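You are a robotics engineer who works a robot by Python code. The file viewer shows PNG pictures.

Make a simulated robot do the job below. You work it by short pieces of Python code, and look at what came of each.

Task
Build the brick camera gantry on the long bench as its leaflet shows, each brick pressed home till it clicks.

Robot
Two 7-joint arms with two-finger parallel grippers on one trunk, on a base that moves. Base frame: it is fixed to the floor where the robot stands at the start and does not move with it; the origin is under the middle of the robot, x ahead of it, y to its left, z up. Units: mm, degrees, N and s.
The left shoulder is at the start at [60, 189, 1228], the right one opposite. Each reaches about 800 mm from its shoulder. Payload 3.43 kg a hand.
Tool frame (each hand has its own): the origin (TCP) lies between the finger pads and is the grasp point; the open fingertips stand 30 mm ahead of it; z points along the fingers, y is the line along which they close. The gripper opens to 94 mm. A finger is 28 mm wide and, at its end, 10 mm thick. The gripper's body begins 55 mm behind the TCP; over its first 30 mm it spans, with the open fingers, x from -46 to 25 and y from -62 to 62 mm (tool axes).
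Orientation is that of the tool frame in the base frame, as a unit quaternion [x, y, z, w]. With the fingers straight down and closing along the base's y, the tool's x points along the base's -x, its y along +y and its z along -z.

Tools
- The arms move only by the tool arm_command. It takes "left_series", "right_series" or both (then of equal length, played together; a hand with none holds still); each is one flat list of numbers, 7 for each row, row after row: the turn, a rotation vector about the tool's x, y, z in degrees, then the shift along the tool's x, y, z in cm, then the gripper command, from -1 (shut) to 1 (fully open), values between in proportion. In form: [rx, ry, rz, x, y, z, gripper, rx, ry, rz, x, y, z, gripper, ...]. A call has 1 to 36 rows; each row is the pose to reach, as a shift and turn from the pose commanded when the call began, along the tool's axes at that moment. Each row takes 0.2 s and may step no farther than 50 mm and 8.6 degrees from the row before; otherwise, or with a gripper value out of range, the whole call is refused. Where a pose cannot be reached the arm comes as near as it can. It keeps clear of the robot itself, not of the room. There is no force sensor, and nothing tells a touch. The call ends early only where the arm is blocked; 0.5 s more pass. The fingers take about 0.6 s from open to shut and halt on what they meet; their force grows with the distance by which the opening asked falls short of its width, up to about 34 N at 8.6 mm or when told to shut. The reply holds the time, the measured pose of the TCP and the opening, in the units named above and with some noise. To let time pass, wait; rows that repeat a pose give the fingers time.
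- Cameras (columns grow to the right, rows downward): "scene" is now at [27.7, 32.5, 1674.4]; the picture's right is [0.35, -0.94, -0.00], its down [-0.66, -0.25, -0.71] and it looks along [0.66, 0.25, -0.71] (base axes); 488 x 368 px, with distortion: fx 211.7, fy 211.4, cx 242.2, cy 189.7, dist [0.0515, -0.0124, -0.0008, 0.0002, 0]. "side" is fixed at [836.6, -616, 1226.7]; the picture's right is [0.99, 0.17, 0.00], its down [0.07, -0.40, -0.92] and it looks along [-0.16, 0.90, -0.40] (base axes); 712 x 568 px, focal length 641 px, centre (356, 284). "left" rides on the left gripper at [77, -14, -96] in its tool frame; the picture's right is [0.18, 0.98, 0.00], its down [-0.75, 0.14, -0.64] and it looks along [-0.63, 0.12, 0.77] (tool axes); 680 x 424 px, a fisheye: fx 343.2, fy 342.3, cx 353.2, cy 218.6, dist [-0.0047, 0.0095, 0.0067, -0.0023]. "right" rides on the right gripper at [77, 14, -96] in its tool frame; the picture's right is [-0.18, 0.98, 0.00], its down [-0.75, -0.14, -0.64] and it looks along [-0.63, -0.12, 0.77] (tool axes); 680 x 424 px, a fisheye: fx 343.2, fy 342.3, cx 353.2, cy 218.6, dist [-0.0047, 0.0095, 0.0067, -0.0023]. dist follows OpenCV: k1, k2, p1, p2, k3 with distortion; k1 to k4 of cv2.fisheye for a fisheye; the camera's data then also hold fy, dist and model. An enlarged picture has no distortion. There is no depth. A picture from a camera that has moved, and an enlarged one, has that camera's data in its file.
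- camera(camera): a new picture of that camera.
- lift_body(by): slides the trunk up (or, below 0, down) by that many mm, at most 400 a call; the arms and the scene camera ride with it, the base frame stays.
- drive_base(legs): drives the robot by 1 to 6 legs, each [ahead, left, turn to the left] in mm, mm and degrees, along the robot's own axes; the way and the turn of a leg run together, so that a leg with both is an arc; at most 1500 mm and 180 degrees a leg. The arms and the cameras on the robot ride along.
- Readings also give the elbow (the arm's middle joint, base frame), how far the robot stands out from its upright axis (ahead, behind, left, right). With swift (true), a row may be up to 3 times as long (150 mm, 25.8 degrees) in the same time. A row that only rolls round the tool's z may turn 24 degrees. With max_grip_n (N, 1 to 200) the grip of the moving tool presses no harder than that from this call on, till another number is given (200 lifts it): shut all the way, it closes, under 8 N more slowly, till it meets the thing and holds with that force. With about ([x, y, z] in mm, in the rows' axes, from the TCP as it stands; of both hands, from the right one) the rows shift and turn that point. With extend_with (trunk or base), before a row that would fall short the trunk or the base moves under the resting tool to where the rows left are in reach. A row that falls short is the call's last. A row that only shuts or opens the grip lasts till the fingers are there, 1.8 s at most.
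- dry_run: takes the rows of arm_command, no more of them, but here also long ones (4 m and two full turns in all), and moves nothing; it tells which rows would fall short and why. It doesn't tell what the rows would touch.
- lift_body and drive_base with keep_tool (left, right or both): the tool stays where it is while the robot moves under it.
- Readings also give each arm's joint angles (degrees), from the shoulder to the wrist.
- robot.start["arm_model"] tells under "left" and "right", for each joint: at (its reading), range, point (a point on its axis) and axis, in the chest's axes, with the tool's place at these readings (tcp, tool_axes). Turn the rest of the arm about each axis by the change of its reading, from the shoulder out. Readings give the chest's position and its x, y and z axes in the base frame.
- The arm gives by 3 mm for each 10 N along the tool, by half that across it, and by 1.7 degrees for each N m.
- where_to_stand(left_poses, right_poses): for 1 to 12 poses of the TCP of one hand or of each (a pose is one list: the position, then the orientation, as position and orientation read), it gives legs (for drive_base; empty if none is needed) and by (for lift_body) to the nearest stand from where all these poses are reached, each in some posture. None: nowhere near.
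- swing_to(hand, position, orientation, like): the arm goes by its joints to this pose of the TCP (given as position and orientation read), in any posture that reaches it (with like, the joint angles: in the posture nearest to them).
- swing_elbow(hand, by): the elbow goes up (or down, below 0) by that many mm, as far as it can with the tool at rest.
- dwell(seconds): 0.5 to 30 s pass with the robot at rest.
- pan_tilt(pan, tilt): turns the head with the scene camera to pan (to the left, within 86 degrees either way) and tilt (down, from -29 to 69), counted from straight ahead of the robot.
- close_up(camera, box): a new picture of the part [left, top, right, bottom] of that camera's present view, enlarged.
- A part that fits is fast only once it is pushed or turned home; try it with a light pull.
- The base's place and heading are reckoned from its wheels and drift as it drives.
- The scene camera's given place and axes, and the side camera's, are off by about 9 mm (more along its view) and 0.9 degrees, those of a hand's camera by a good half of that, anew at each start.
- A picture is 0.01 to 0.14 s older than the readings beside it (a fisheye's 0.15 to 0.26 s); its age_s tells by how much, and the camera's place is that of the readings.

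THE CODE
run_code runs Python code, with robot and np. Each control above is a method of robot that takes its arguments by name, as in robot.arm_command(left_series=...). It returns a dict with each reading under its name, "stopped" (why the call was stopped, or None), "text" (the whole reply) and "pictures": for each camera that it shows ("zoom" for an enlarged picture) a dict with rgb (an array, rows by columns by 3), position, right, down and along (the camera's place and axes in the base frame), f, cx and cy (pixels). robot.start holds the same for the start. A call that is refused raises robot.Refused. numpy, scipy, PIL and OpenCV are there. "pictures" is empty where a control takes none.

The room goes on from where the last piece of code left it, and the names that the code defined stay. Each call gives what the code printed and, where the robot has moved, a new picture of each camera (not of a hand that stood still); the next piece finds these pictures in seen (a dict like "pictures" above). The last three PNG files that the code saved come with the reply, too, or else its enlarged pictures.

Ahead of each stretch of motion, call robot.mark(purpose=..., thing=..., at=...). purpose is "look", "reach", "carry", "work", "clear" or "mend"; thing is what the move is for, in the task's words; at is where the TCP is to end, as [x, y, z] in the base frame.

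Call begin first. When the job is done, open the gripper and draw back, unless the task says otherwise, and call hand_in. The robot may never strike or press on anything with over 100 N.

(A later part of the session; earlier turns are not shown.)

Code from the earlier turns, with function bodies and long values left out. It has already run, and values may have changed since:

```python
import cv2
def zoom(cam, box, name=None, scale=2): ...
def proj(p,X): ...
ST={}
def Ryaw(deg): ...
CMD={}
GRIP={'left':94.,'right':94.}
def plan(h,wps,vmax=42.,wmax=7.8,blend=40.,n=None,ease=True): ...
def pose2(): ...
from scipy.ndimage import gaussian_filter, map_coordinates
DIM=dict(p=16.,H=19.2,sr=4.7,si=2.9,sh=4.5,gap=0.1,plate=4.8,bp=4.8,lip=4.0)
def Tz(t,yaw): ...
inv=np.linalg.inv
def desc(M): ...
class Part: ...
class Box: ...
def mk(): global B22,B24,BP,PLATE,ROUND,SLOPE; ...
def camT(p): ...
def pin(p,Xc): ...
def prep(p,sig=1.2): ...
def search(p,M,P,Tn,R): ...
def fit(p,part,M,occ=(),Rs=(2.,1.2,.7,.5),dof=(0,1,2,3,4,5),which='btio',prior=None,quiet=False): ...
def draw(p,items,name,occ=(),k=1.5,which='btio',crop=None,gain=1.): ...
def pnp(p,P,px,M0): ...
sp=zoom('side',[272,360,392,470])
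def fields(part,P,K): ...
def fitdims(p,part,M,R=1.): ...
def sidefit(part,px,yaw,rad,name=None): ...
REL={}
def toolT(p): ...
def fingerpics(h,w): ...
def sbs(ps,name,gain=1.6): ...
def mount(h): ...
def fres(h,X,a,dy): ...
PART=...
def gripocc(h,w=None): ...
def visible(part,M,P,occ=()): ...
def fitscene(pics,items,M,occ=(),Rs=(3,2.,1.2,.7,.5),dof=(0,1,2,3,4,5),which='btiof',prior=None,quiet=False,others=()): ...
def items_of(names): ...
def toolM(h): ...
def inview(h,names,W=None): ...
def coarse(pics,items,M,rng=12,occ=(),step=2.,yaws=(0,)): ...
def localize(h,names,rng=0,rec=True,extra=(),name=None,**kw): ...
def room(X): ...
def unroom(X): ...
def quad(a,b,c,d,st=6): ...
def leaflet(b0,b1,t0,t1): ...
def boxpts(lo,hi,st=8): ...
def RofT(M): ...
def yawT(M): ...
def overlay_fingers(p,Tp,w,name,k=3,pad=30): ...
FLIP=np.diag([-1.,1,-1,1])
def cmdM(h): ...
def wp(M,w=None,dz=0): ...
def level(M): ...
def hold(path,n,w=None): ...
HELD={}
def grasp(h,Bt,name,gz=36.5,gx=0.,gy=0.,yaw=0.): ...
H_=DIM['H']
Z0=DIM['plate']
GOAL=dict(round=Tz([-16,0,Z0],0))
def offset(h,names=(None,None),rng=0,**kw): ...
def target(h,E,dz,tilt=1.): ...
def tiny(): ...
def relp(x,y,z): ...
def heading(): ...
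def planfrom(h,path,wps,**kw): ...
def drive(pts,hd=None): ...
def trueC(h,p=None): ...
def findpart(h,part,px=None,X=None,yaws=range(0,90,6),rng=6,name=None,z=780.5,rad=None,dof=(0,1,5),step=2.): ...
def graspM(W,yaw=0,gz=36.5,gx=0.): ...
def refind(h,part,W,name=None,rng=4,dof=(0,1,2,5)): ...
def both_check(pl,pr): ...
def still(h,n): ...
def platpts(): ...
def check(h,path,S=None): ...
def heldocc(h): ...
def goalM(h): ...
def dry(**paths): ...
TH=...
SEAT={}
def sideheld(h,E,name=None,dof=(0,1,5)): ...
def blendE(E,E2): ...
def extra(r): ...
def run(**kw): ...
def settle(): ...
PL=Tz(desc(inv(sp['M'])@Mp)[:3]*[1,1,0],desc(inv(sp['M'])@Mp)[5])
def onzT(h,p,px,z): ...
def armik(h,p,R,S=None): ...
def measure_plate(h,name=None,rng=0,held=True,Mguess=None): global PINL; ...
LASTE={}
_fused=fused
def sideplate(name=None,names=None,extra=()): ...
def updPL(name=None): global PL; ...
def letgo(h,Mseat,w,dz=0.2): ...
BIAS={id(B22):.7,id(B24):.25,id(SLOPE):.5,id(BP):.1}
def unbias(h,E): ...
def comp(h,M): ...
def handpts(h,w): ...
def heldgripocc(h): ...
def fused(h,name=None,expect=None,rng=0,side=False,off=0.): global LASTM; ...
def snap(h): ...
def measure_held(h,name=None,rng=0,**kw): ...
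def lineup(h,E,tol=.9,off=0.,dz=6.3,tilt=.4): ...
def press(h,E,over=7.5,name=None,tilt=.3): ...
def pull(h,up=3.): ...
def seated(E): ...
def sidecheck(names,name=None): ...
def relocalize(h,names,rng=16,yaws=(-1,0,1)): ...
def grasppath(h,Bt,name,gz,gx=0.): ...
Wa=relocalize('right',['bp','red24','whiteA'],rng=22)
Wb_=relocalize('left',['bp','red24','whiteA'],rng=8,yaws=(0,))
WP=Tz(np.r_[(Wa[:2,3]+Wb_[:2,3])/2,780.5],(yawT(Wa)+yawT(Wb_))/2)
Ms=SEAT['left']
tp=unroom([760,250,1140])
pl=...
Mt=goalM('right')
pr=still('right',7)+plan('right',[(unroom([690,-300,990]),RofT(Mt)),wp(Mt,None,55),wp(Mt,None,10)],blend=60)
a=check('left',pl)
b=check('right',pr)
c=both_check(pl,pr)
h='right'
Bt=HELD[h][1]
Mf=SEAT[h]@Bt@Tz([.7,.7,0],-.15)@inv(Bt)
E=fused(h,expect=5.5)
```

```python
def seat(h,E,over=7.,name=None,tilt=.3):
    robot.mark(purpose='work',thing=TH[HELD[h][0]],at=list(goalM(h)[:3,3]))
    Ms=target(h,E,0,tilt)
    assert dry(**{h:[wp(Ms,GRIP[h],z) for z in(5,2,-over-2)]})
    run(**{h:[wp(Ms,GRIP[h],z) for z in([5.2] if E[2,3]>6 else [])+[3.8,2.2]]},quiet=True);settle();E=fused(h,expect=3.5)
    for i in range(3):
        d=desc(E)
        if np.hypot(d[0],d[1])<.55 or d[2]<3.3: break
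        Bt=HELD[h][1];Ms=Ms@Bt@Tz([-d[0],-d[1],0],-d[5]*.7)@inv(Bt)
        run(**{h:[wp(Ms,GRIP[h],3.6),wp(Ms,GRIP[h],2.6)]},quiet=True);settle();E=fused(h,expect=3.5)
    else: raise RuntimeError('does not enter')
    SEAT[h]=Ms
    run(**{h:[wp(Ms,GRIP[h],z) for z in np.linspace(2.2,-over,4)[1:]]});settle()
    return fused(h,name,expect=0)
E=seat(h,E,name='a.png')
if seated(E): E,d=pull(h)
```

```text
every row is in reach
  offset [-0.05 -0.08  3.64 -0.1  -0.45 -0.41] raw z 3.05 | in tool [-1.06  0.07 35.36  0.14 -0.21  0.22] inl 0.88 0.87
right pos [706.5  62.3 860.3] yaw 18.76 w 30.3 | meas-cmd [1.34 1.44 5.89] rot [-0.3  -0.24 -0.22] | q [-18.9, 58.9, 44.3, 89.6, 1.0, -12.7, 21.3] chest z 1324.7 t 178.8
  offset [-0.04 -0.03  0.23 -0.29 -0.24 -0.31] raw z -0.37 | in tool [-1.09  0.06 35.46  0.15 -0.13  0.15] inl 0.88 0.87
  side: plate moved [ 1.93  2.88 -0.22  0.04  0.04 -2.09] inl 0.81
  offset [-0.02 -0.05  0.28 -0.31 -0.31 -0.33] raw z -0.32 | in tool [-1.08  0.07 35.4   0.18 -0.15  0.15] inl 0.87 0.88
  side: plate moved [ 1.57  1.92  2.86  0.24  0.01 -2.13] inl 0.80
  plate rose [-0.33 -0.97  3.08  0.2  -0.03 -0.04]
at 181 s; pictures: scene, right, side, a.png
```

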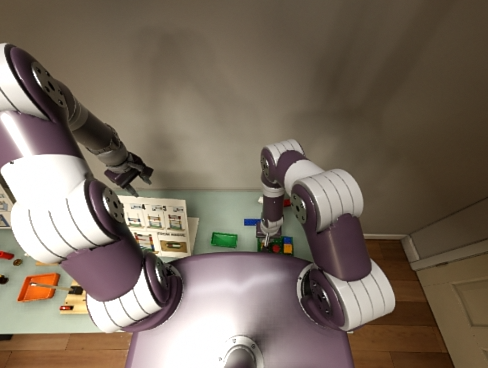

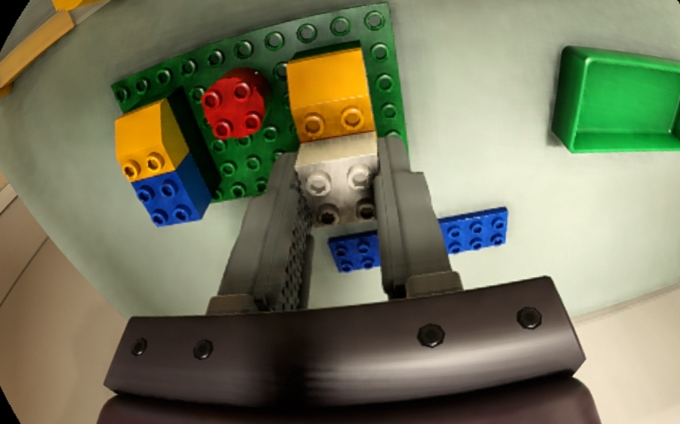

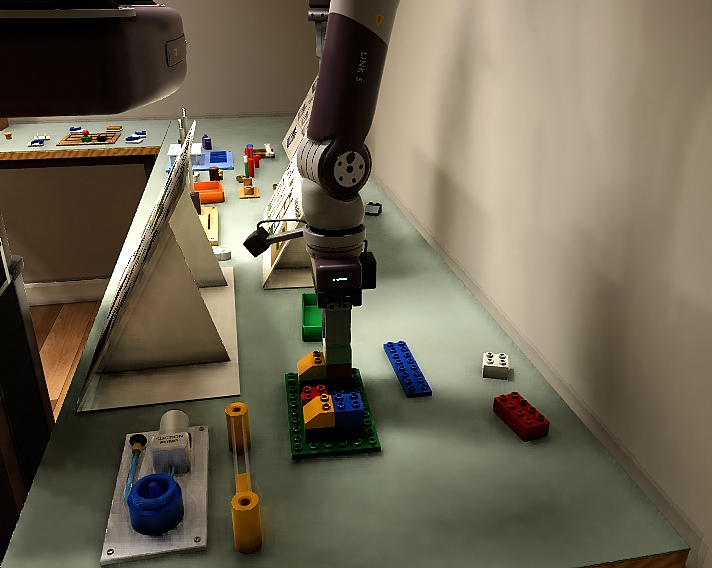

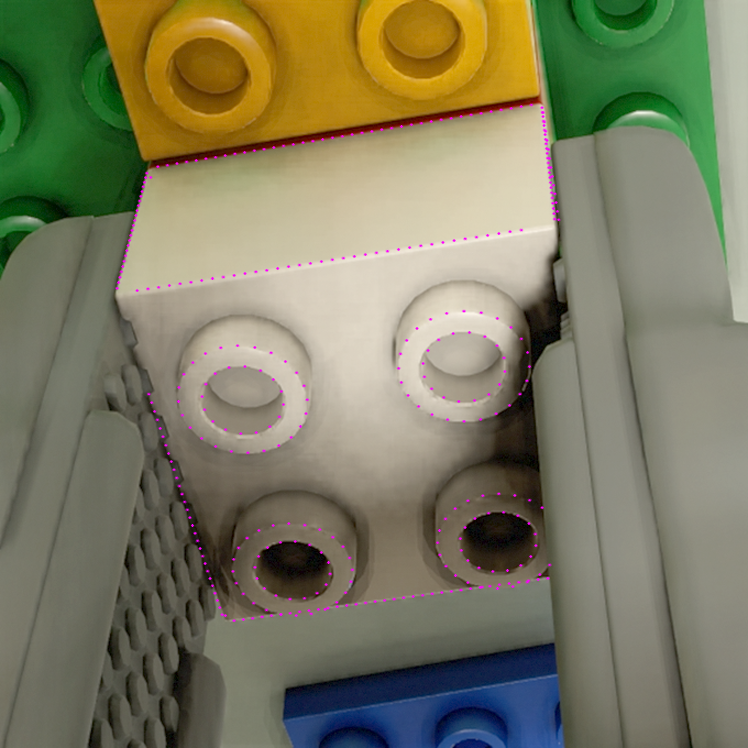

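```python
pw2=zoom('side',[440,260,600,420]);g_=cv2.cvtColor(pw2['rgb'],cv2.COLOR_RGB2LAB)[...,1].astype(float);Cs=inv(sp['M'])
for y in(150,300,450):
    row=gaussian_filter(np.median(g_[y-1:y+2],0),3);x0=int(proj(pw2,[[0,0,0]])[0][0]*0)
    dd=np.diff(row);xs=np.arange(len(dd));d_=Cs[:3,:3]@np.array([(xs-pw2['cx'])/pw2['f'],np.full(len(xs),(y-pw2['cy'])/pw2['f']),np.ones(len(xs))]);X=(Cs[:3,3:]+d_*(-Cs[2,3]/d_[2])).T+[656.3,-246.2,0]
    m=(X[:,0]>925)&(X[:,0]<975);print('wall',X[m][np.argmax(dd[m])])
Ms=SEAT[h];pl=letgo(h,Ms,46,dz=.5)
Ww=WP@REL['whiteA'];G=graspM(Ww,gz=37.5,gx=-3);Gc=G.copy()
pl=planfrom(h,pl,[wp(Ms,48,45),(Gc[:3,3]+unroom([-25,0,85])-unroom([0,0,0]),RofT(G),50),(Gc[:3,3]+unroom([-5,0,38])-unroom([0,0,0]),)],blend=40)
a=check(h,pl);check(h,pl+[wp(G,50)]);assert dry(right=pl+[wp(G,50,-3)]) and a>10
robot.mark(purpose='reach',thing='white 2x2 brick',at=list(G[:3,3]))
r=run(right=pl);settle()
Bt=refind(h,B22,Ww,'a.png',rng=6);updPL()
```

```text
wall [940.67  13.93   0.  ]
wall [ 942.44 -127.31    0.  ]
wall [ 943.82 -237.8    -0.  ]
right 11 rows; clearance {'gantry': 84, 'wall': 14} reach 520/594
right 12 rows; clearance {'gantry': 84, 'wall': 9} reach 545/594
every row is in reach
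right pos [894.1 137.4 855.2] yaw 0.11 w 49.5 | meas-cmd [ 2.76 -0.35 -0.8 ] rot [-0.23 -0.34 -0.4 ] | q [-10.4, 79.3, 19.7, 57.1, -0.7, 23.6, 33.1] chest z 1323.5 t 184.0
right base [901.02 142.09 779.96   0.     0.     0.17] room [ 887.87 -191.52  779.96] yaw -21.1 score 0.94
  in tool [-6.47  4.98 75.36 -0.23  0.34 -0.06]
  side: plate moved [ 2.39  1.19 -0.07  0.06  0.02 -2.14] inl 0.83
at 185 s; pictures: scene, right, side, a.png
```

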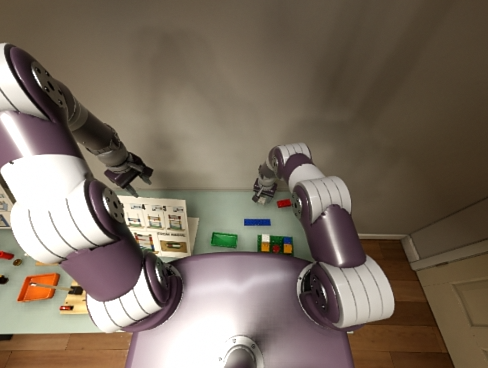

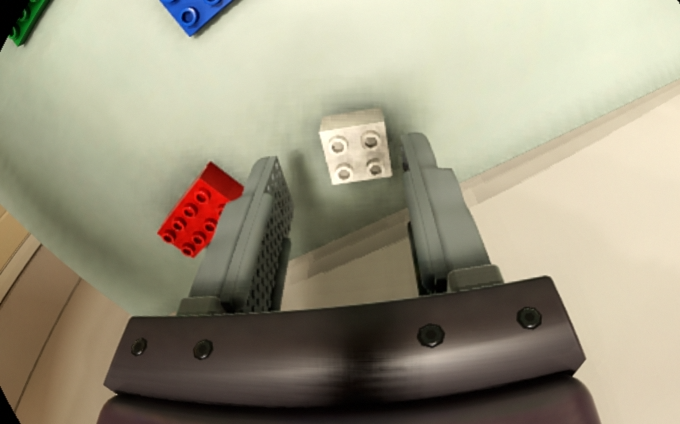

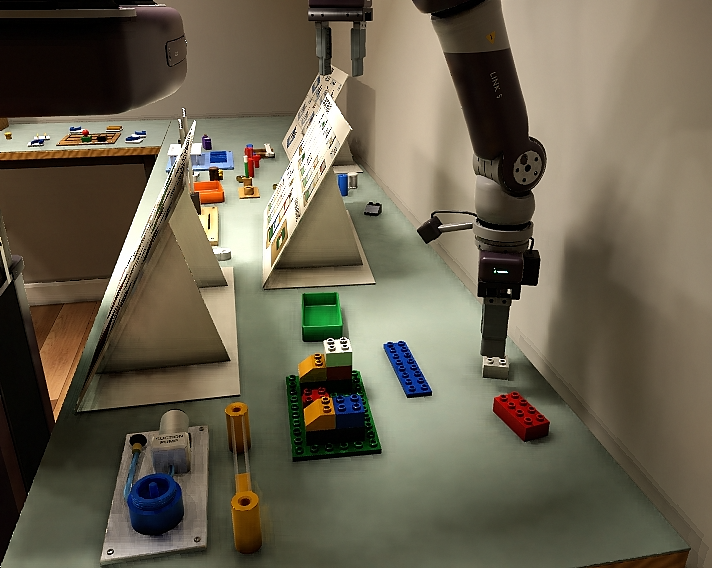

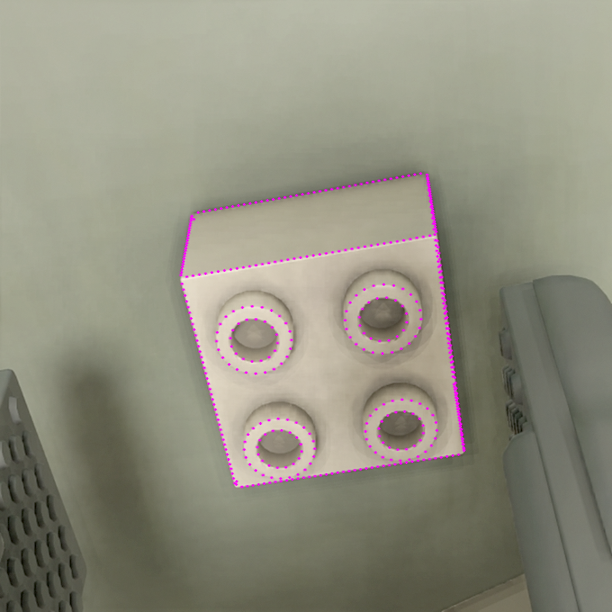

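```python
r=run(right=grasppath(h,Bt,'whiteA',37.5,-3.));assert 28<ST['right_width']<34
measure_held(h,None,rng=2)
def dv(u,v,z): return unroom([u,v,z])-unroom([0,0,0])
Mt=comp(h,goalM(h))
pl=plan(h,[(CMD[h][0]+dv(-12,0,60),),wp(Mt,None,45),wp(Mt,None,9.5)],blend=40)
a=check(h,pl[1:]);assert dry(right=pl) and a>7
robot.mark(purpose='carry',thing='white 2x2 brick',at=list(Mt[:3,3]))
r=run(right=pl);settle()
E=fused(h,None,rng=4)
E=lineup(h,E,tol=1.2);E=seat(h,E,name='a.png')
if seated(E): E,d=pull(h)
```

```text
right pos [896.5 142.6 816.9] yaw 0.11 w 30.2 | meas-cmd [ 1.51 -0.01 -1.25] rot [ 0.    0.   -0.46] | q [-10.9, 89.6, 15.9, 48.0, -0.1, 26.3, 32.9] chest z 1323.5 t 186.4
  fit n 388 of 392 med 0.041 inl 0.90 sd [0.13 0.1  0.18 0.27 0.17 0.2 ]
  held whiteA in tool [-5.4  -0.02 36.79  0.32 -0.13  0.15]
right 9 rows; clearance {'gantry': 98, 'wall': 14, 'posts': 101} reach 527/594
every row is in reach
right pos [733.8 -31.6 870.1] yaw 19.00 w 30.2 | meas-cmd [ 2.6   1.29 -2.66] rot [ 0.02 -0.11 -0.27] | q [3.7, 55.1, 48.4, 93.6, 0.0, -17.2, -0.6] chest z 1324.8 t 188.8
  offset [-1.65 -0.28  9.32  0.05 -0.32  0.02] raw z 8.73 | in tool [-5.29  0.08 36.86  0.17  0.14  0.08] inl 0.83 0.88
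  offset [-0.31  0.27  6.32  0.07 -0.33 -0.01] raw z 5.74 | in tool [-5.28  0.08 36.84  0.16  0.13  0.09] inl 0.85 0.87
every row is in reach
  offset [-0.21 -1.23  4.62  0.08 -0.42 -0.06] raw z 4.03 | in tool [-5.29  0.07 36.87  0.17  0.17  0.1 ] inl 0.82 0.87
  offset [-0.68  1.2   4.55 -0.03 -0.36 -0.03] raw z 3.96 | in tool [-5.29  0.08 36.86  0.17  0.14  0.1 ] inl 0.83 0.87
  offset [ 0.2  -0.66  4.5   0.09 -0.34  0.04] raw z 3.91 | in tool [-5.29  0.07 36.86  0.17  0.15  0.07] inl 0.83 0.86
  offset [-0.57  0.07  4.78  0.06 -0.32  0.03] raw z 4.20 | in tool [-5.29  0.07 36.86  0.16  0.14  0.08] inl 0.83 0.87
Traceback (most recent call last):
  File "code76", line 11, in <module>
    E=lineup(h,E,tol=1.2);E=seat(h,E,name='a.png')
                            ~~~~^^^^^^^^^^^^^^^^^^
  File "code74", line 12, in seat
    else: raise RuntimeError('does not enter')
          ^^^^^^^^^^^^^^^^^^^^^^^^^^^^^^^^^^^^
RuntimeError: does not enter
at 196 s; pictures: scene, right, side, 1076_zoom.png, 1078_zoom.png, 1080_zoom.png
```

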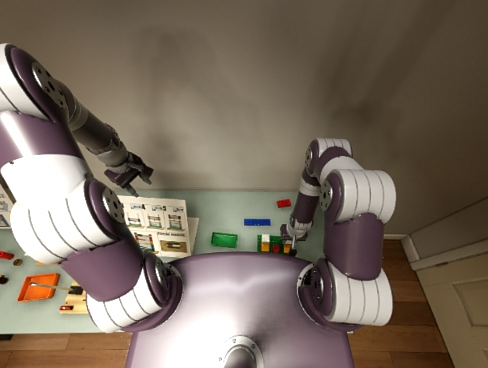

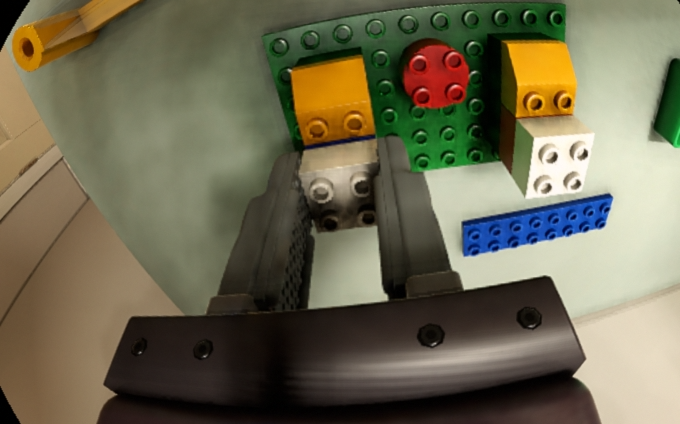

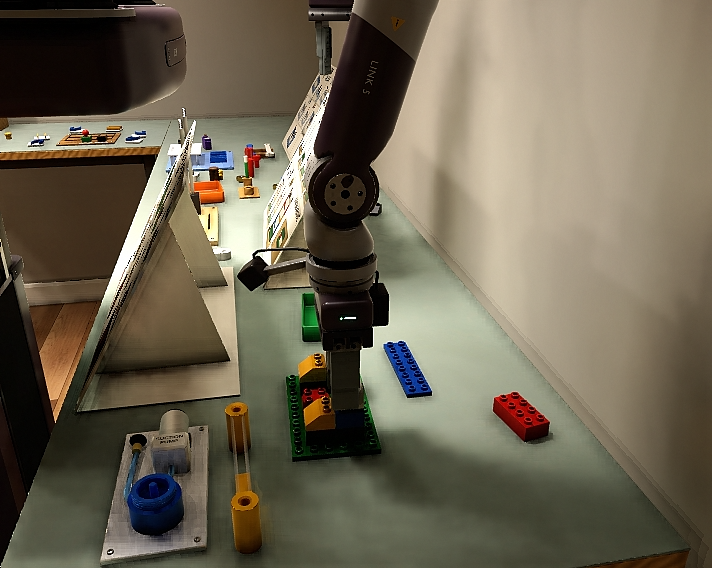

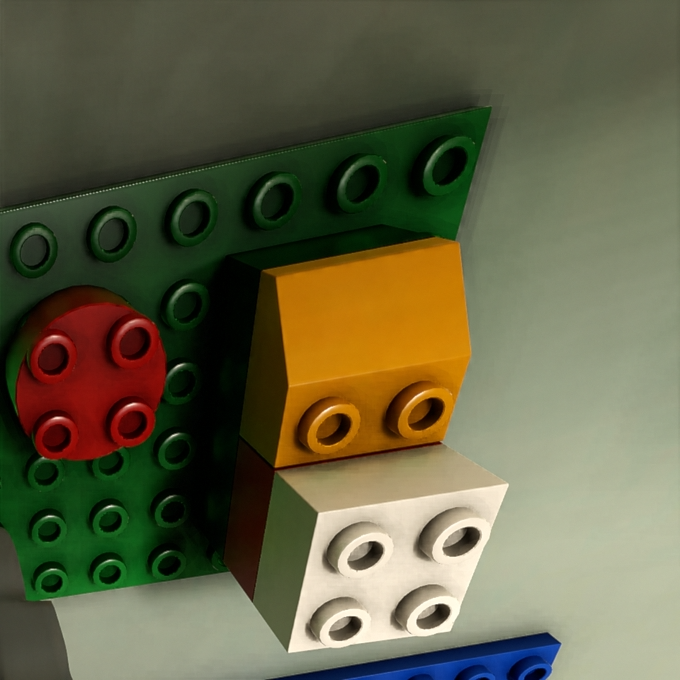

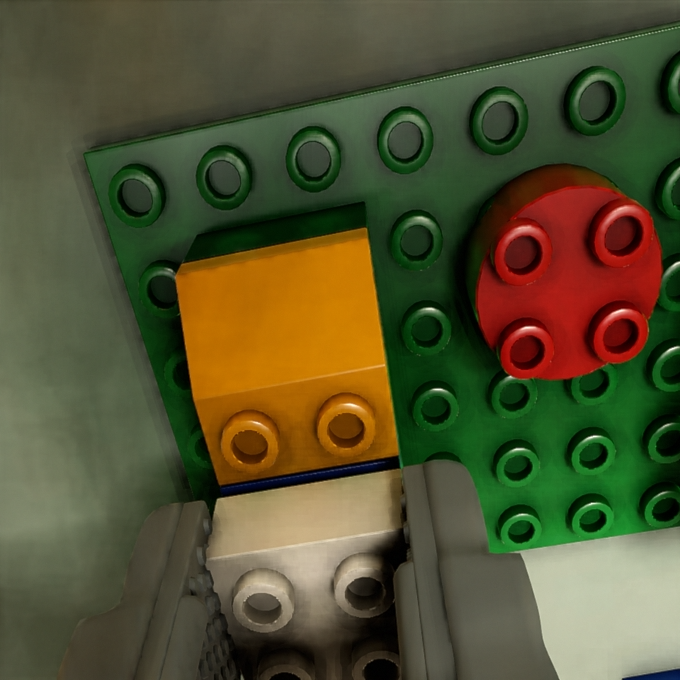

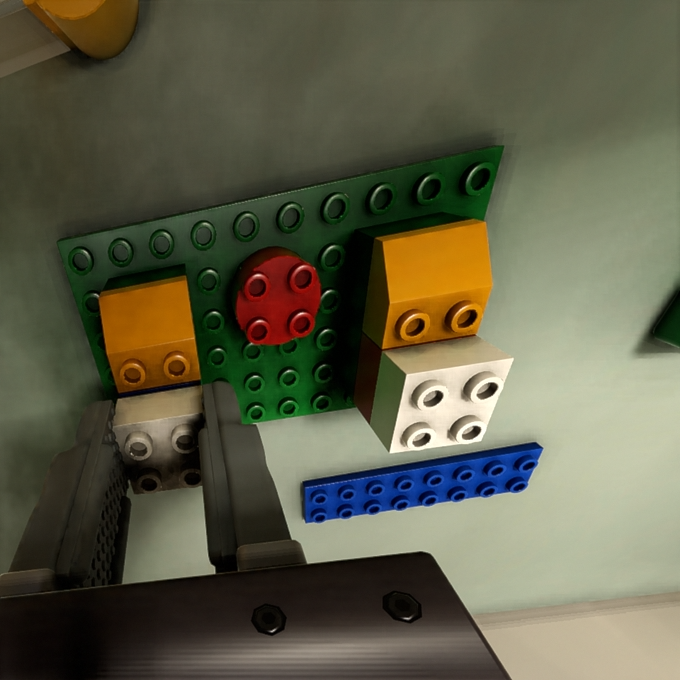

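```python
Bt=HELD[h][1];Ms=cmdM(h)@Bt@Tz([.25,0,0],0)@inv(Bt);Ms[2,3]-=2.6+1.2
run(right=[wp(Ms,0,z) for z in(2.8,1.6)],quiet=True);settle();E=fused(h,expect=3.5);d=desc(E)
if d[2]<4.0 or np.hypot(d[0],d[1])<.45:
    SEAT[h]=Ms;run(right=[wp(Ms,0,z) for z in(-1,-4,-6.5)]);settle();E=fused(h,'a.png',expect=0)
    if seated(E): E,d=pull(h)
tiny()
```

```text
offset [-0.1  -0.08  3.58  0.04 -0.32 -0.02] raw z 2.99 | in tool [-5.29  0.07 36.86  0.17  0.15  0.08] inl 0.83 0.87
right pos [735.3 -29.7 861.9] yaw 19.00 w 30.2 | meas-cmd [1.53 1.57 6.19] rot [ 0.27 -0.41 -0.29] | q [3.9, 57.3, 48.0, 91.3, -0.6, -16.8, -0.2] chest z 1324.4 t 197.6
  offset [-0.06 -0.18  0.29  0.14 -0.46 -0.02] raw z -0.30 | in tool [-5.35  0.05 36.93  0.19  0.14  0.05] inl 0.83 0.88
  side: plate moved [ 2.41  1.75 -0.01  0.02 -0.03 -2.16] inl 0.78
  offset [-0.11 -0.15  0.4   0.1  -0.37 -0.  ] raw z -0.18 | in tool [-5.33  0.04 36.91  0.17  0.13  0.03] inl 0.84 0.88
  side: plate moved [ 3.51 -0.01  2.08 -0.17  0.09 -2.14] inl 0.77
  plate rose [ 1.16 -1.72  2.09 -0.2   0.12  0.01]
at 199 s; pictures: scene, side, a.png, z.png
```

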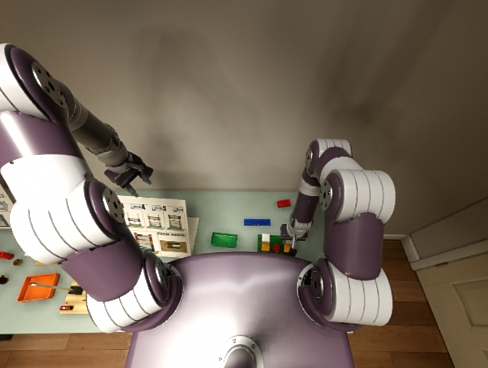

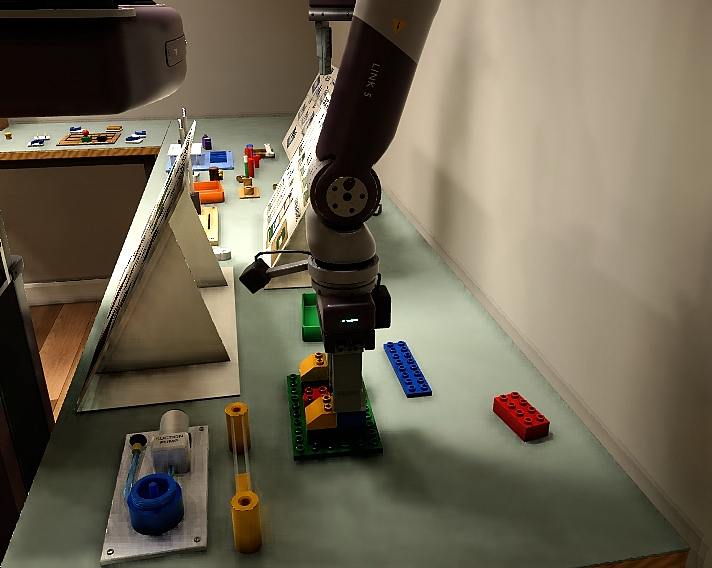

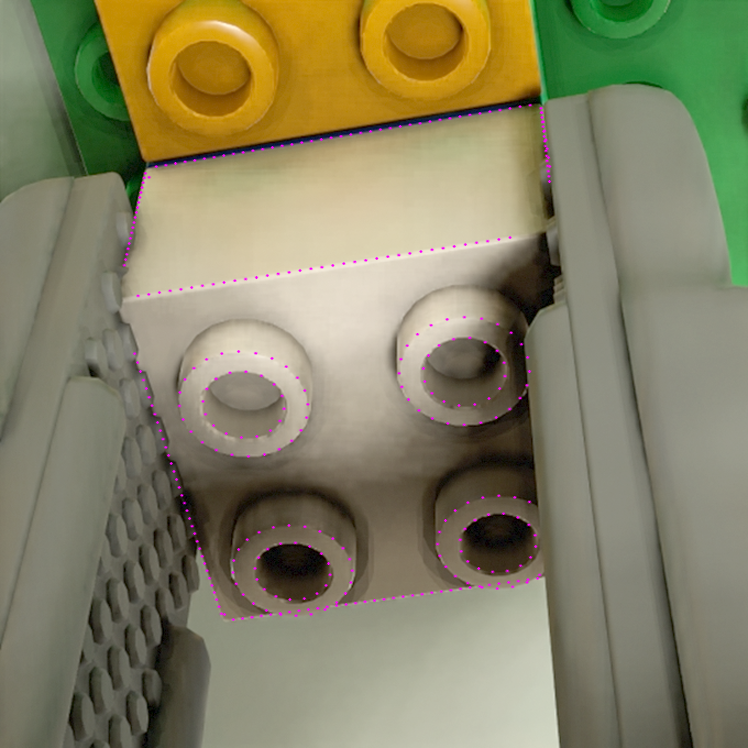

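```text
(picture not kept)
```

```python
BPX=Part('box',8,2,DIM['bp']);B42=Part('box',4,2,DIM['H']);BIAS[id(BPX)]=.1;BIAS[id(B42)]=.3
PART['bp']=BPX;PART['red24']=B42;REL['bp']=REL['bp']@Tz([0,0,0],-90);REL['red24']=REL['red24']@Tz([0,0,0],-90)
GOAL.update(bp=Tz([16,0,Z0+3*H_],-90),red24=Tz([16,0,Z0+3*H_+DIM['bp']],-90),bslope=Tz([16,0,Z0+4*H_+DIM['bp']],0))
Ms=SEAT[h];pl=letgo(h,Ms,46,dz=.8)
Wbp=WP@REL['bp'];G=graspM(Wbp,gz=31);Gc=comp(h,G);Gc[2,3]=G[2,3]+2
pl=planfrom(h,pl,[wp(Ms,48,45),(Gc[:3,3]+dv(0,0,105),Ryaw(yawT(Wbp)+20),50),wp(Gc,50,30)],blend=40)
a=check(h,pl);assert dry(right=pl+[wp(G,50,-3)]) and a>15
robot.mark(purpose='reach',thing='blue 2x8 plate',at=list(G[:3,3]))
r=run(right=pl);settle()
Bt=refind(h,BPX,Wbp,'a.png',rng=5,dof=(0,1,2,3,4,5));updPL();sidecheck(['orangeB','whiteA','whiteB'],'b.png')
```

```text
right 16 rows; clearance {'gantry': 94, 'wall': 115, 'posts': 103} reach 447/594
every row is in reach
right pos [784.8 124.7 842.5] yaw -68.24 w 49.7 | meas-cmd [ 3.67  1.36 -1.  ] rot [-0.22 -0.13 -0.22] | q [-18.3, 69.2, 30.8, 75.7, -2.5, 4.1, 111.1] chest z 1321.1 t 203.3
right base [787.51 126.36 780.51   0.06   0.36 -68.26] room [ 776.38 -165.02  780.51] yaw -89.5 score 0.83
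  in tool [ 0.72  3.06 61.89 -0.03  0.61  0.02]
  side: plate moved [ 3.21  0.56 -0.05  0.04  0.01 -2.11] inl 0.85
  side: plate moved [ 3.22  0.58 -0.08  0.05  0.01 -2.12] inl 0.85
   orangeB height error 0.03 inl 0.75
   whiteA height error 0.01 inl 0.95
   whiteB height error -0.02 inl 0.91
at 204 s; pictures: scene, right, side, a.png, b.png
```

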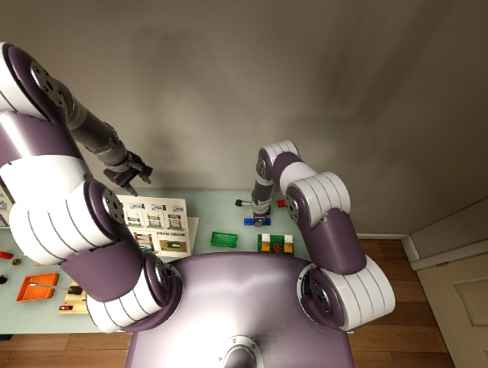

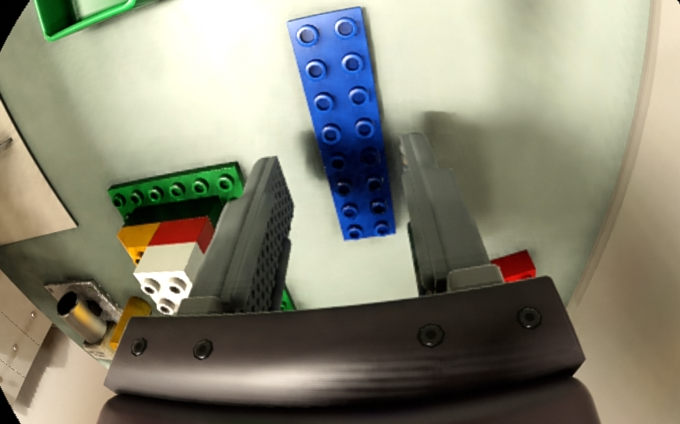

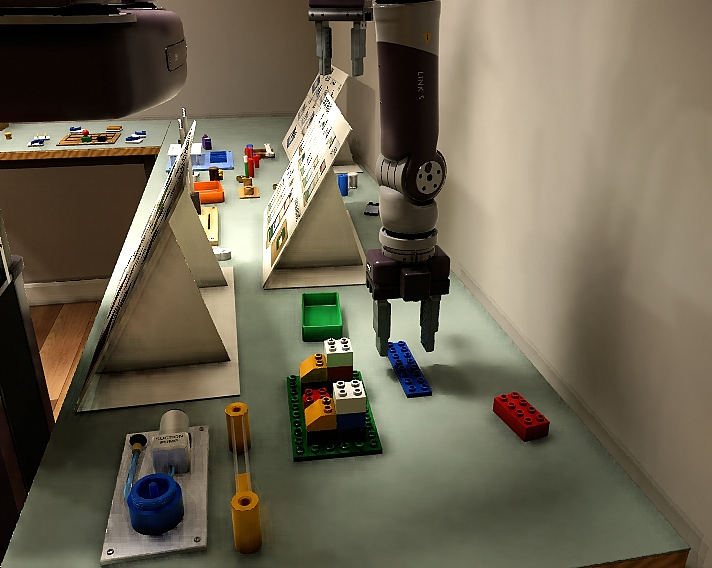

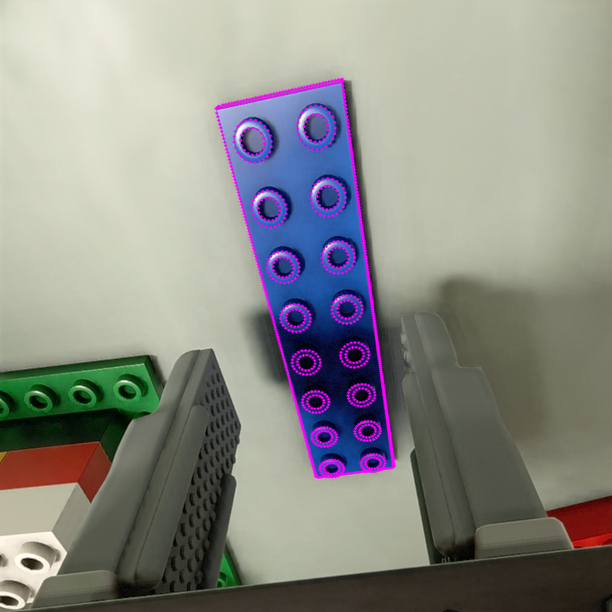

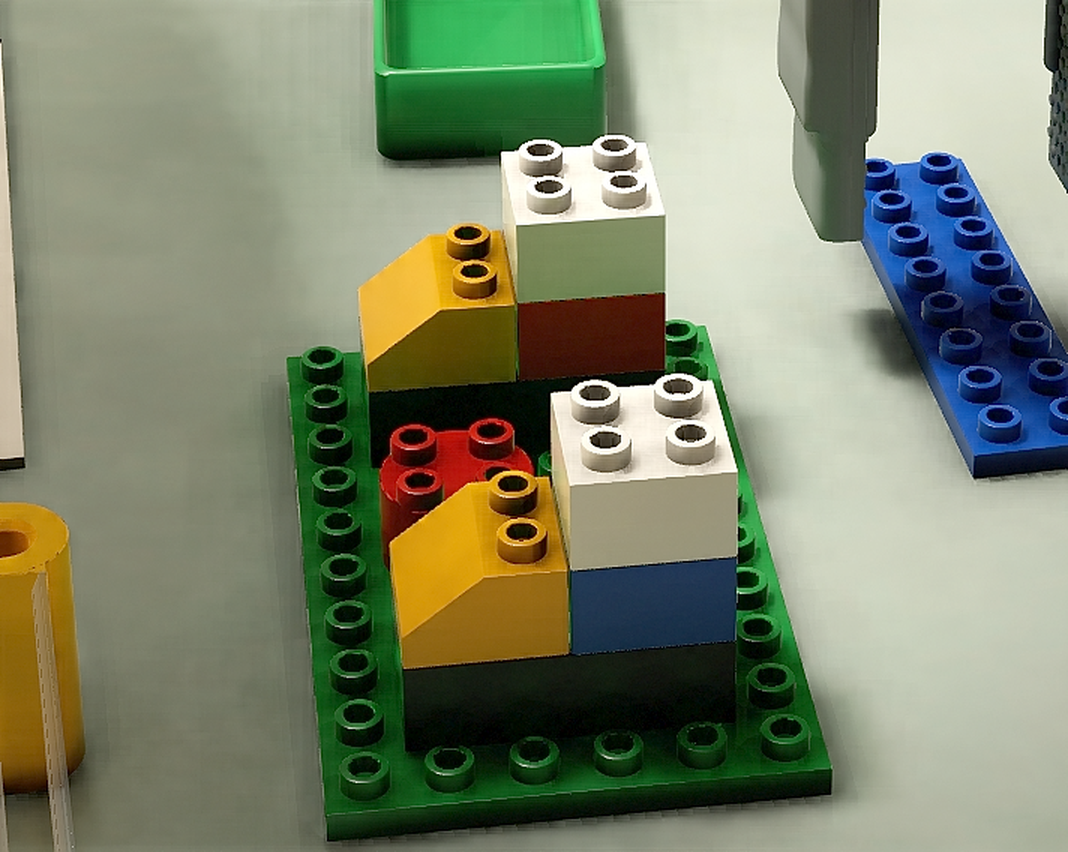

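```python
G=Tz([0,0,31.2],0)@FLIP;Mt=level(cmdM(h)@Bt@G)
run(right=plan(h,[wp(Mt,46,12),wp(Mt,44)],vmax=16,blend=8,n=4));settle()
Bt=refind(h,BPX,Wbp,None,rng=5,dof=(0,1,2,3,4,5))
assert desc(Bt)[2]<33
Mt=cmdM(h)
if desc(Bt)[2]>31.9: Mt[2,3]-=desc(Bt)[2]-31.2
run(right=[wp(Mt,0.)]);assert 28<ST['right_width']<34
HELD[h]=('bp',Bt);measure_held(h,None,rng=2)
Mt=comp(h,goalM(h))
pl=plan(h,[wp(cmdM(h),None,100),wp(Mt,None,35),wp(Mt,None,10)],blend=25)
a=check(h,pl);assert dry(right=pl) and a>15
robot.mark(purpose='carry',thing='blue 2x8 plate',at=list(Mt[:3,3]))
r=run(right=pl);settle()
E=fused(h,'a.png',rng=4);measure_plate(h,'b.png');
```

```text
right pos [785.6 125.3 809.7] yaw -68.14 w 44.3 | meas-cmd [ 1.8   0.46 -3.11] rot [ 0.06  0.1  -0.11] | q [-18.1, 76.1, 29.2, 69.9, -0.2, 4.7, 108.7] chest z 1321.1 t 205.2
right base [787.13 126.74 779.36  -0.07   0.47 -68.15] room [ 776.17 -164.54  779.36] yaw -89.4 score 0.75
  in tool [ 0.82  2.09 30.34  0.07  0.47  0.01]
right pos [785.5 124.8 810. ] yaw -68.14 w 30.7 | meas-cmd [ 1.7  -0.04 -2.81] rot [-0.1   0.06 -0.11] | q [-18.1, 76.1, 29.2, 70.0, -0.5, 4.7, 108.9] chest z 1321.1 t 206.3
  fit n 1106 of 1212 med 0.073 inl 0.90 sd [0.06 0.05 0.11 0.3  0.11 0.05]
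  held bp in tool [ 1.07  0.23 30.15  0.14  0.58  0.02]
right 8 rows; clearance {'gantry': 113, 'wall': 115, 'posts': 116} reach 461/594
every row is in reach
right pos [723.3  14.5 886.4] yaw -71.04 w 30.7 | meas-cmd [ 2.1   1.18 -0.97] rot [ 0.09 -0.07 -0.2 ] | q [-7.4, 54.8, 41.7, 100.3, 0.0, -17.0, 100.6] chest z 1321.3 t 208.4
  offset [ 0.7  -3.4  12.99  0.45  0.38  0.11] raw z 12.91 | in tool [ 1.14  0.17 30.07  0.16  0.61  0.01] inl 0.91 0.79
  fit n 973 of 2093 med 0.154 inl 0.66 sd [0.07 0.05 0.21 0.13 0.09 0.05]
  fit n 1831 of 1984 med 0.105 inl 0.78 sd [0.05 0.06 0.14 0.11 0.08 0.05]
  plate in base [710.3   12.57 779.8    0.18   0.53  18.89]
at 209 s; pictures: scene, right, side, a.png, b.png
```

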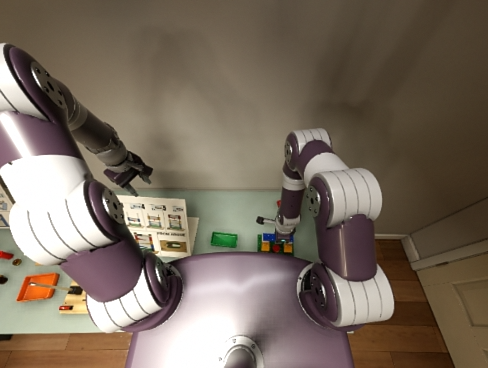

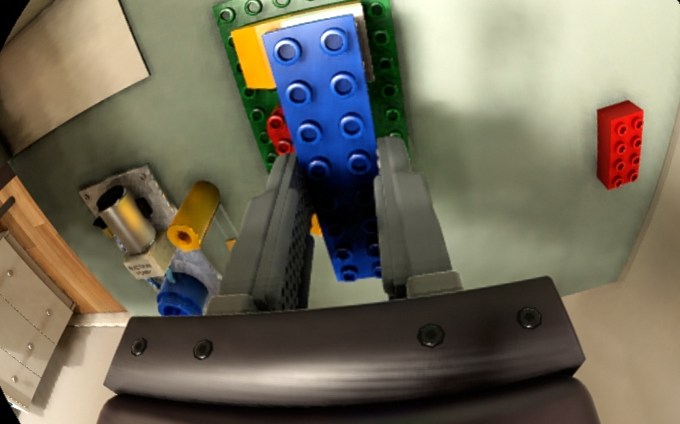

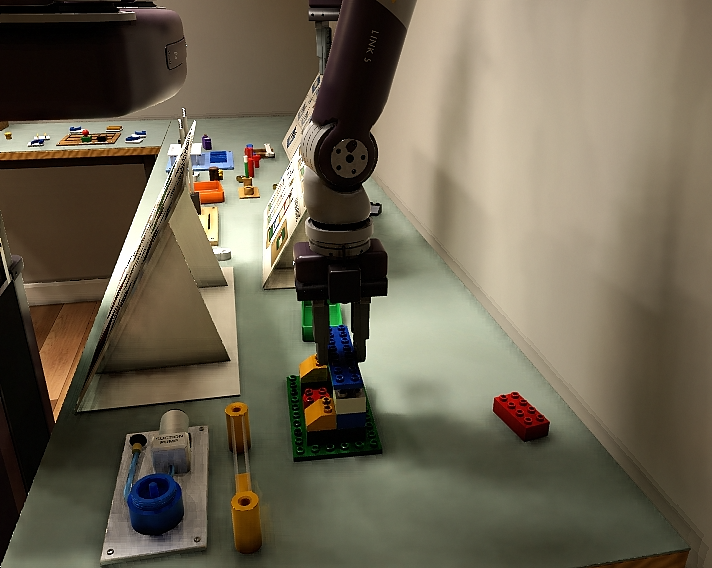

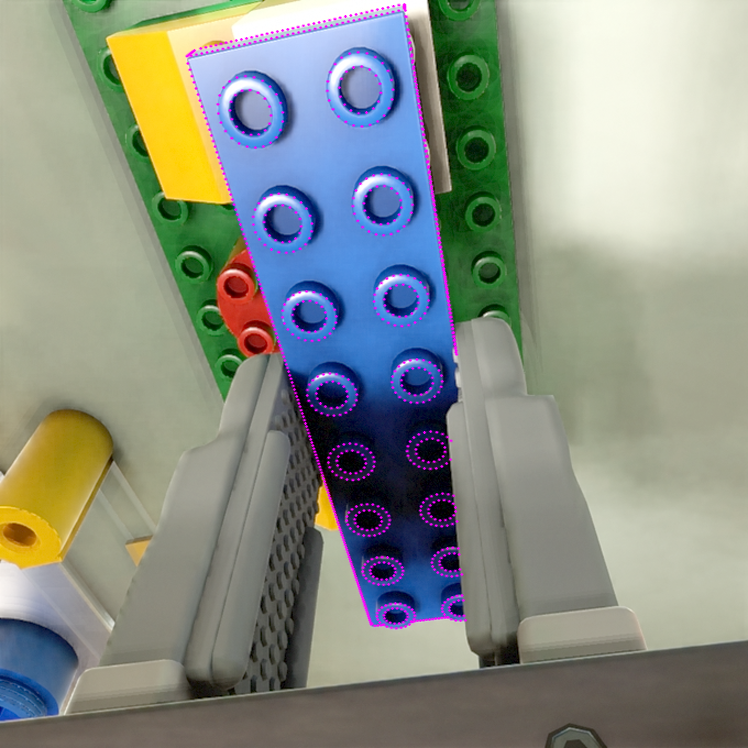

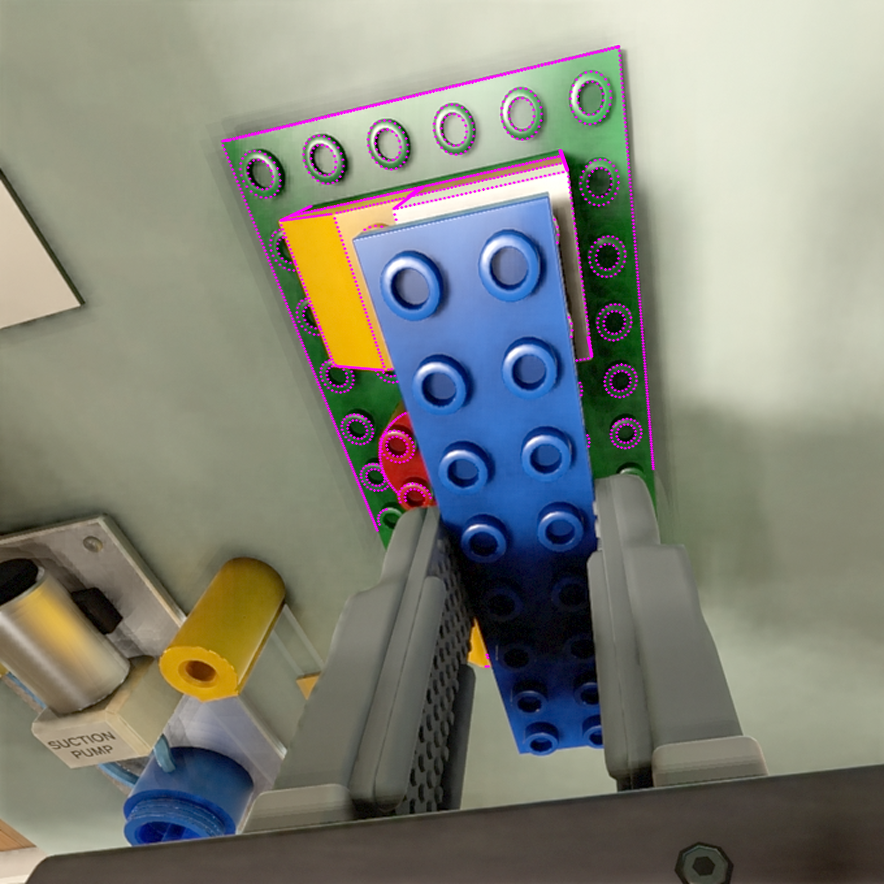

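```python
def fused2(h,name=None,expect=None):
    LASTE[h]=None if expect is None else Tz([0,0,expect],0)
    E=_fused(h,name,side=True);print('   plate inl %.2f'%PINL);return E
LASTE[h]=E;E=_fused(h,None,side=True)
run(right=plan(h,[wp(target(h,E,6.3,.8))],n=3),quiet=True);settle();E=fused2(h,expect=6.3)
E2=sideheld(h,E,'a.png')
```

```text
hand [ 0.72 -3.37 12.96  0.57  0.39  0.12] side [ 1.2  -3.05 12.44  0.09  0.1   0.12] inl 0.94 inl 0.92
  FUSED [ 0.95 -3.24 12.5   0.21  0.16  0.17] | in tool [ 1.14  0.17 30.08  0.17  0.61  0.  ]
  hand [-0.87 -0.45  6.71  0.47  0.38  0.21] side [-1.09 -0.03  6.07  0.08  0.12  0.17] inl 0.94 inl 0.92
  FUSED [-0.71 -0.3   6.43  0.17  0.17  0.22] | in tool [ 0.98  0.11 30.32  0.25  0.47 -0.03]
   plate inl 0.82
  side: plate moved [ 3.18  0.26  0.15  0.    0.03 -2.13] inl 0.77
  fit n 1382 of 1417 med 0.085 inl 0.91 sd [0.03 0.06 0.04]
  fit n 1010 of 1068 med 0.056 inl 0.93 sd [0.05 0.03 0.04]
  side OFFSET [-0.55 -0.12  6.43  0.17  0.17  0.18]
at 210 s; pictures: scene, right, side, a.png
```

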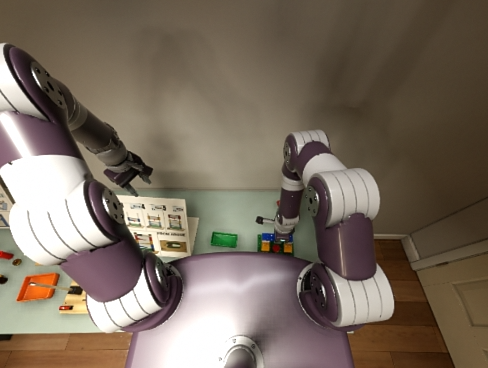

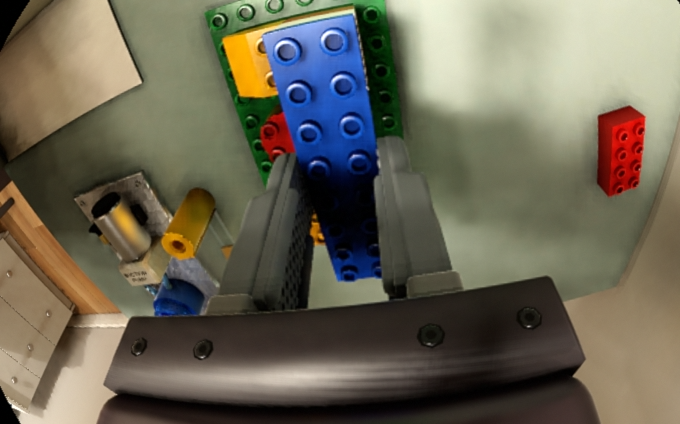

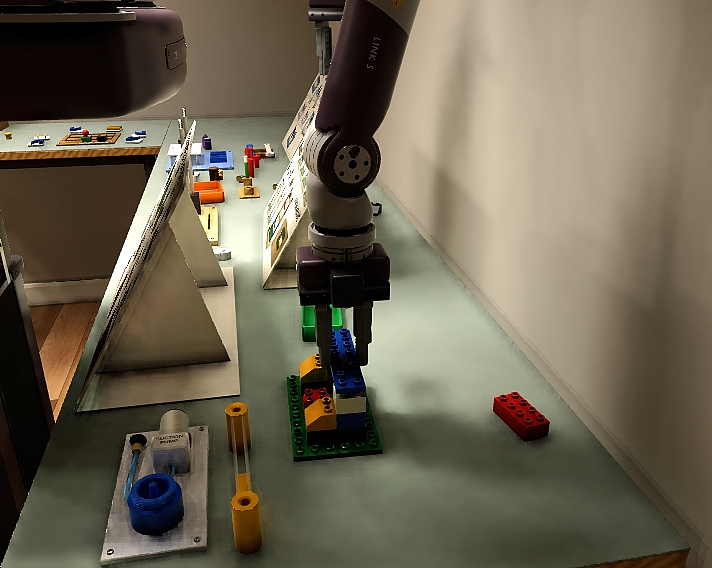

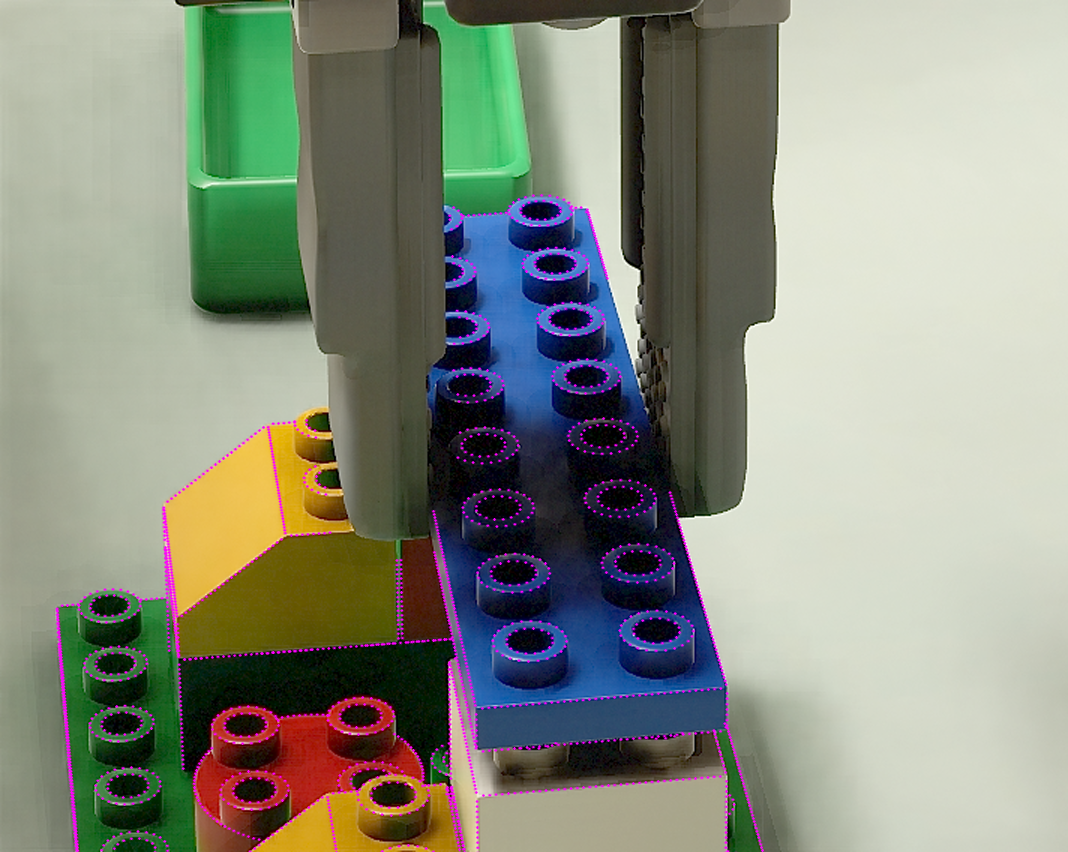

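```python
def seat2(h,E,over=7.5,name=None,tilt=.5,meas_=None,gain=.7):
    meas_=meas_ or fused2
    robot.mark(purpose='work',thing=TH[HELD[h][0]],at=list(goalM(h)[:3,3]))
    d=desc(E);Ms=target(h,Tz([-(1-gain)*d[0],-(1-gain)*d[1],0],0)@E,0,tilt)
    assert dry(**{h:[wp(Ms,GRIP[h],z) for z in(5,2,-over-2)]})
    run(**{h:[wp(Ms,GRIP[h],z) for z in([5.2] if d[2]>6 else [])+[3.6,1.8]]},quiet=True);settle();E=meas_(h,expect=3.5)
    for i in range(3):
        d=desc(E)
        if np.hypot(d[0],d[1])<.45 or d[2]<3.8: break
        Bt=HELD[h][1];Ms=Ms@Bt@Tz([-.55*d[0],-.55*d[1],0],-d[5]*.6)@inv(Bt)
        run(**{h:[wp(Ms,GRIP[h],2.4),wp(Ms,GRIP[h],1.8)]},quiet=True);settle();E=meas_(h,expect=3.5)
    else: SEAT[h]=Ms;print('does not enter');return E
    SEAT[h]=Ms
    run(**{h:[wp(Ms,GRIP[h],z) for z in np.linspace(1.8,-over,4)[1:]]});settle()
    return meas_(h,name,expect=0)
E=seat2(h,E)
E2=sideheld(h,E,'a.png')
```

```text
every row is in reach
  hand [-0.01 -0.13  3.72 -0.26  0.09  0.02] side [-0.08  0.04  3.25 -0.52 -0.03  0.01] inl 0.94 inl 0.88
  FUSED [ 0.11 -0.08  3.48 -0.45 -0.02  0.03] | in tool [ 0.97  0.11 30.33  0.23  0.48 -0.01]
   plate inl 0.81
right pos [726.4  15.8 874.5] yaw -71.52 w 30.7 | meas-cmd [2.12 0.75 7.27] rot [ 0.07  0.12 -0.3 ] | q [-7.5, 57.6, 40.9, 97.2, 0.1, -15.4, 101.0] chest z 1321.2 t 212.3
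  hand [-0.02 -0.18  0.38 -0.03  0.11  0.02] side [ 0.11  0.03  0.1  -0.23  0.02  0.  ] inl 0.94 inl 0.87
  FUSED [ 0.09 -0.09  0.19 -0.19  0.03  0.03] | in tool [ 0.96  0.1  30.29  0.21  0.54 -0.01]
   plate inl 0.81
  side: plate moved [ 3.59  1.19  0.05 -0.01  0.04 -2.47] inl 0.78
  fit n 1543 of 1583 med 0.085 inl 0.92 sd [0.03 0.06 0.04]
  fit n 1021 of 1068 med 0.050 inl 0.93 sd [0.05 0.03 0.04]
  side OFFSET [ 0.22 -0.03  0.19 -0.19  0.03 -0.  ]
at 213 s; pictures: scene, right, side, a.png
```

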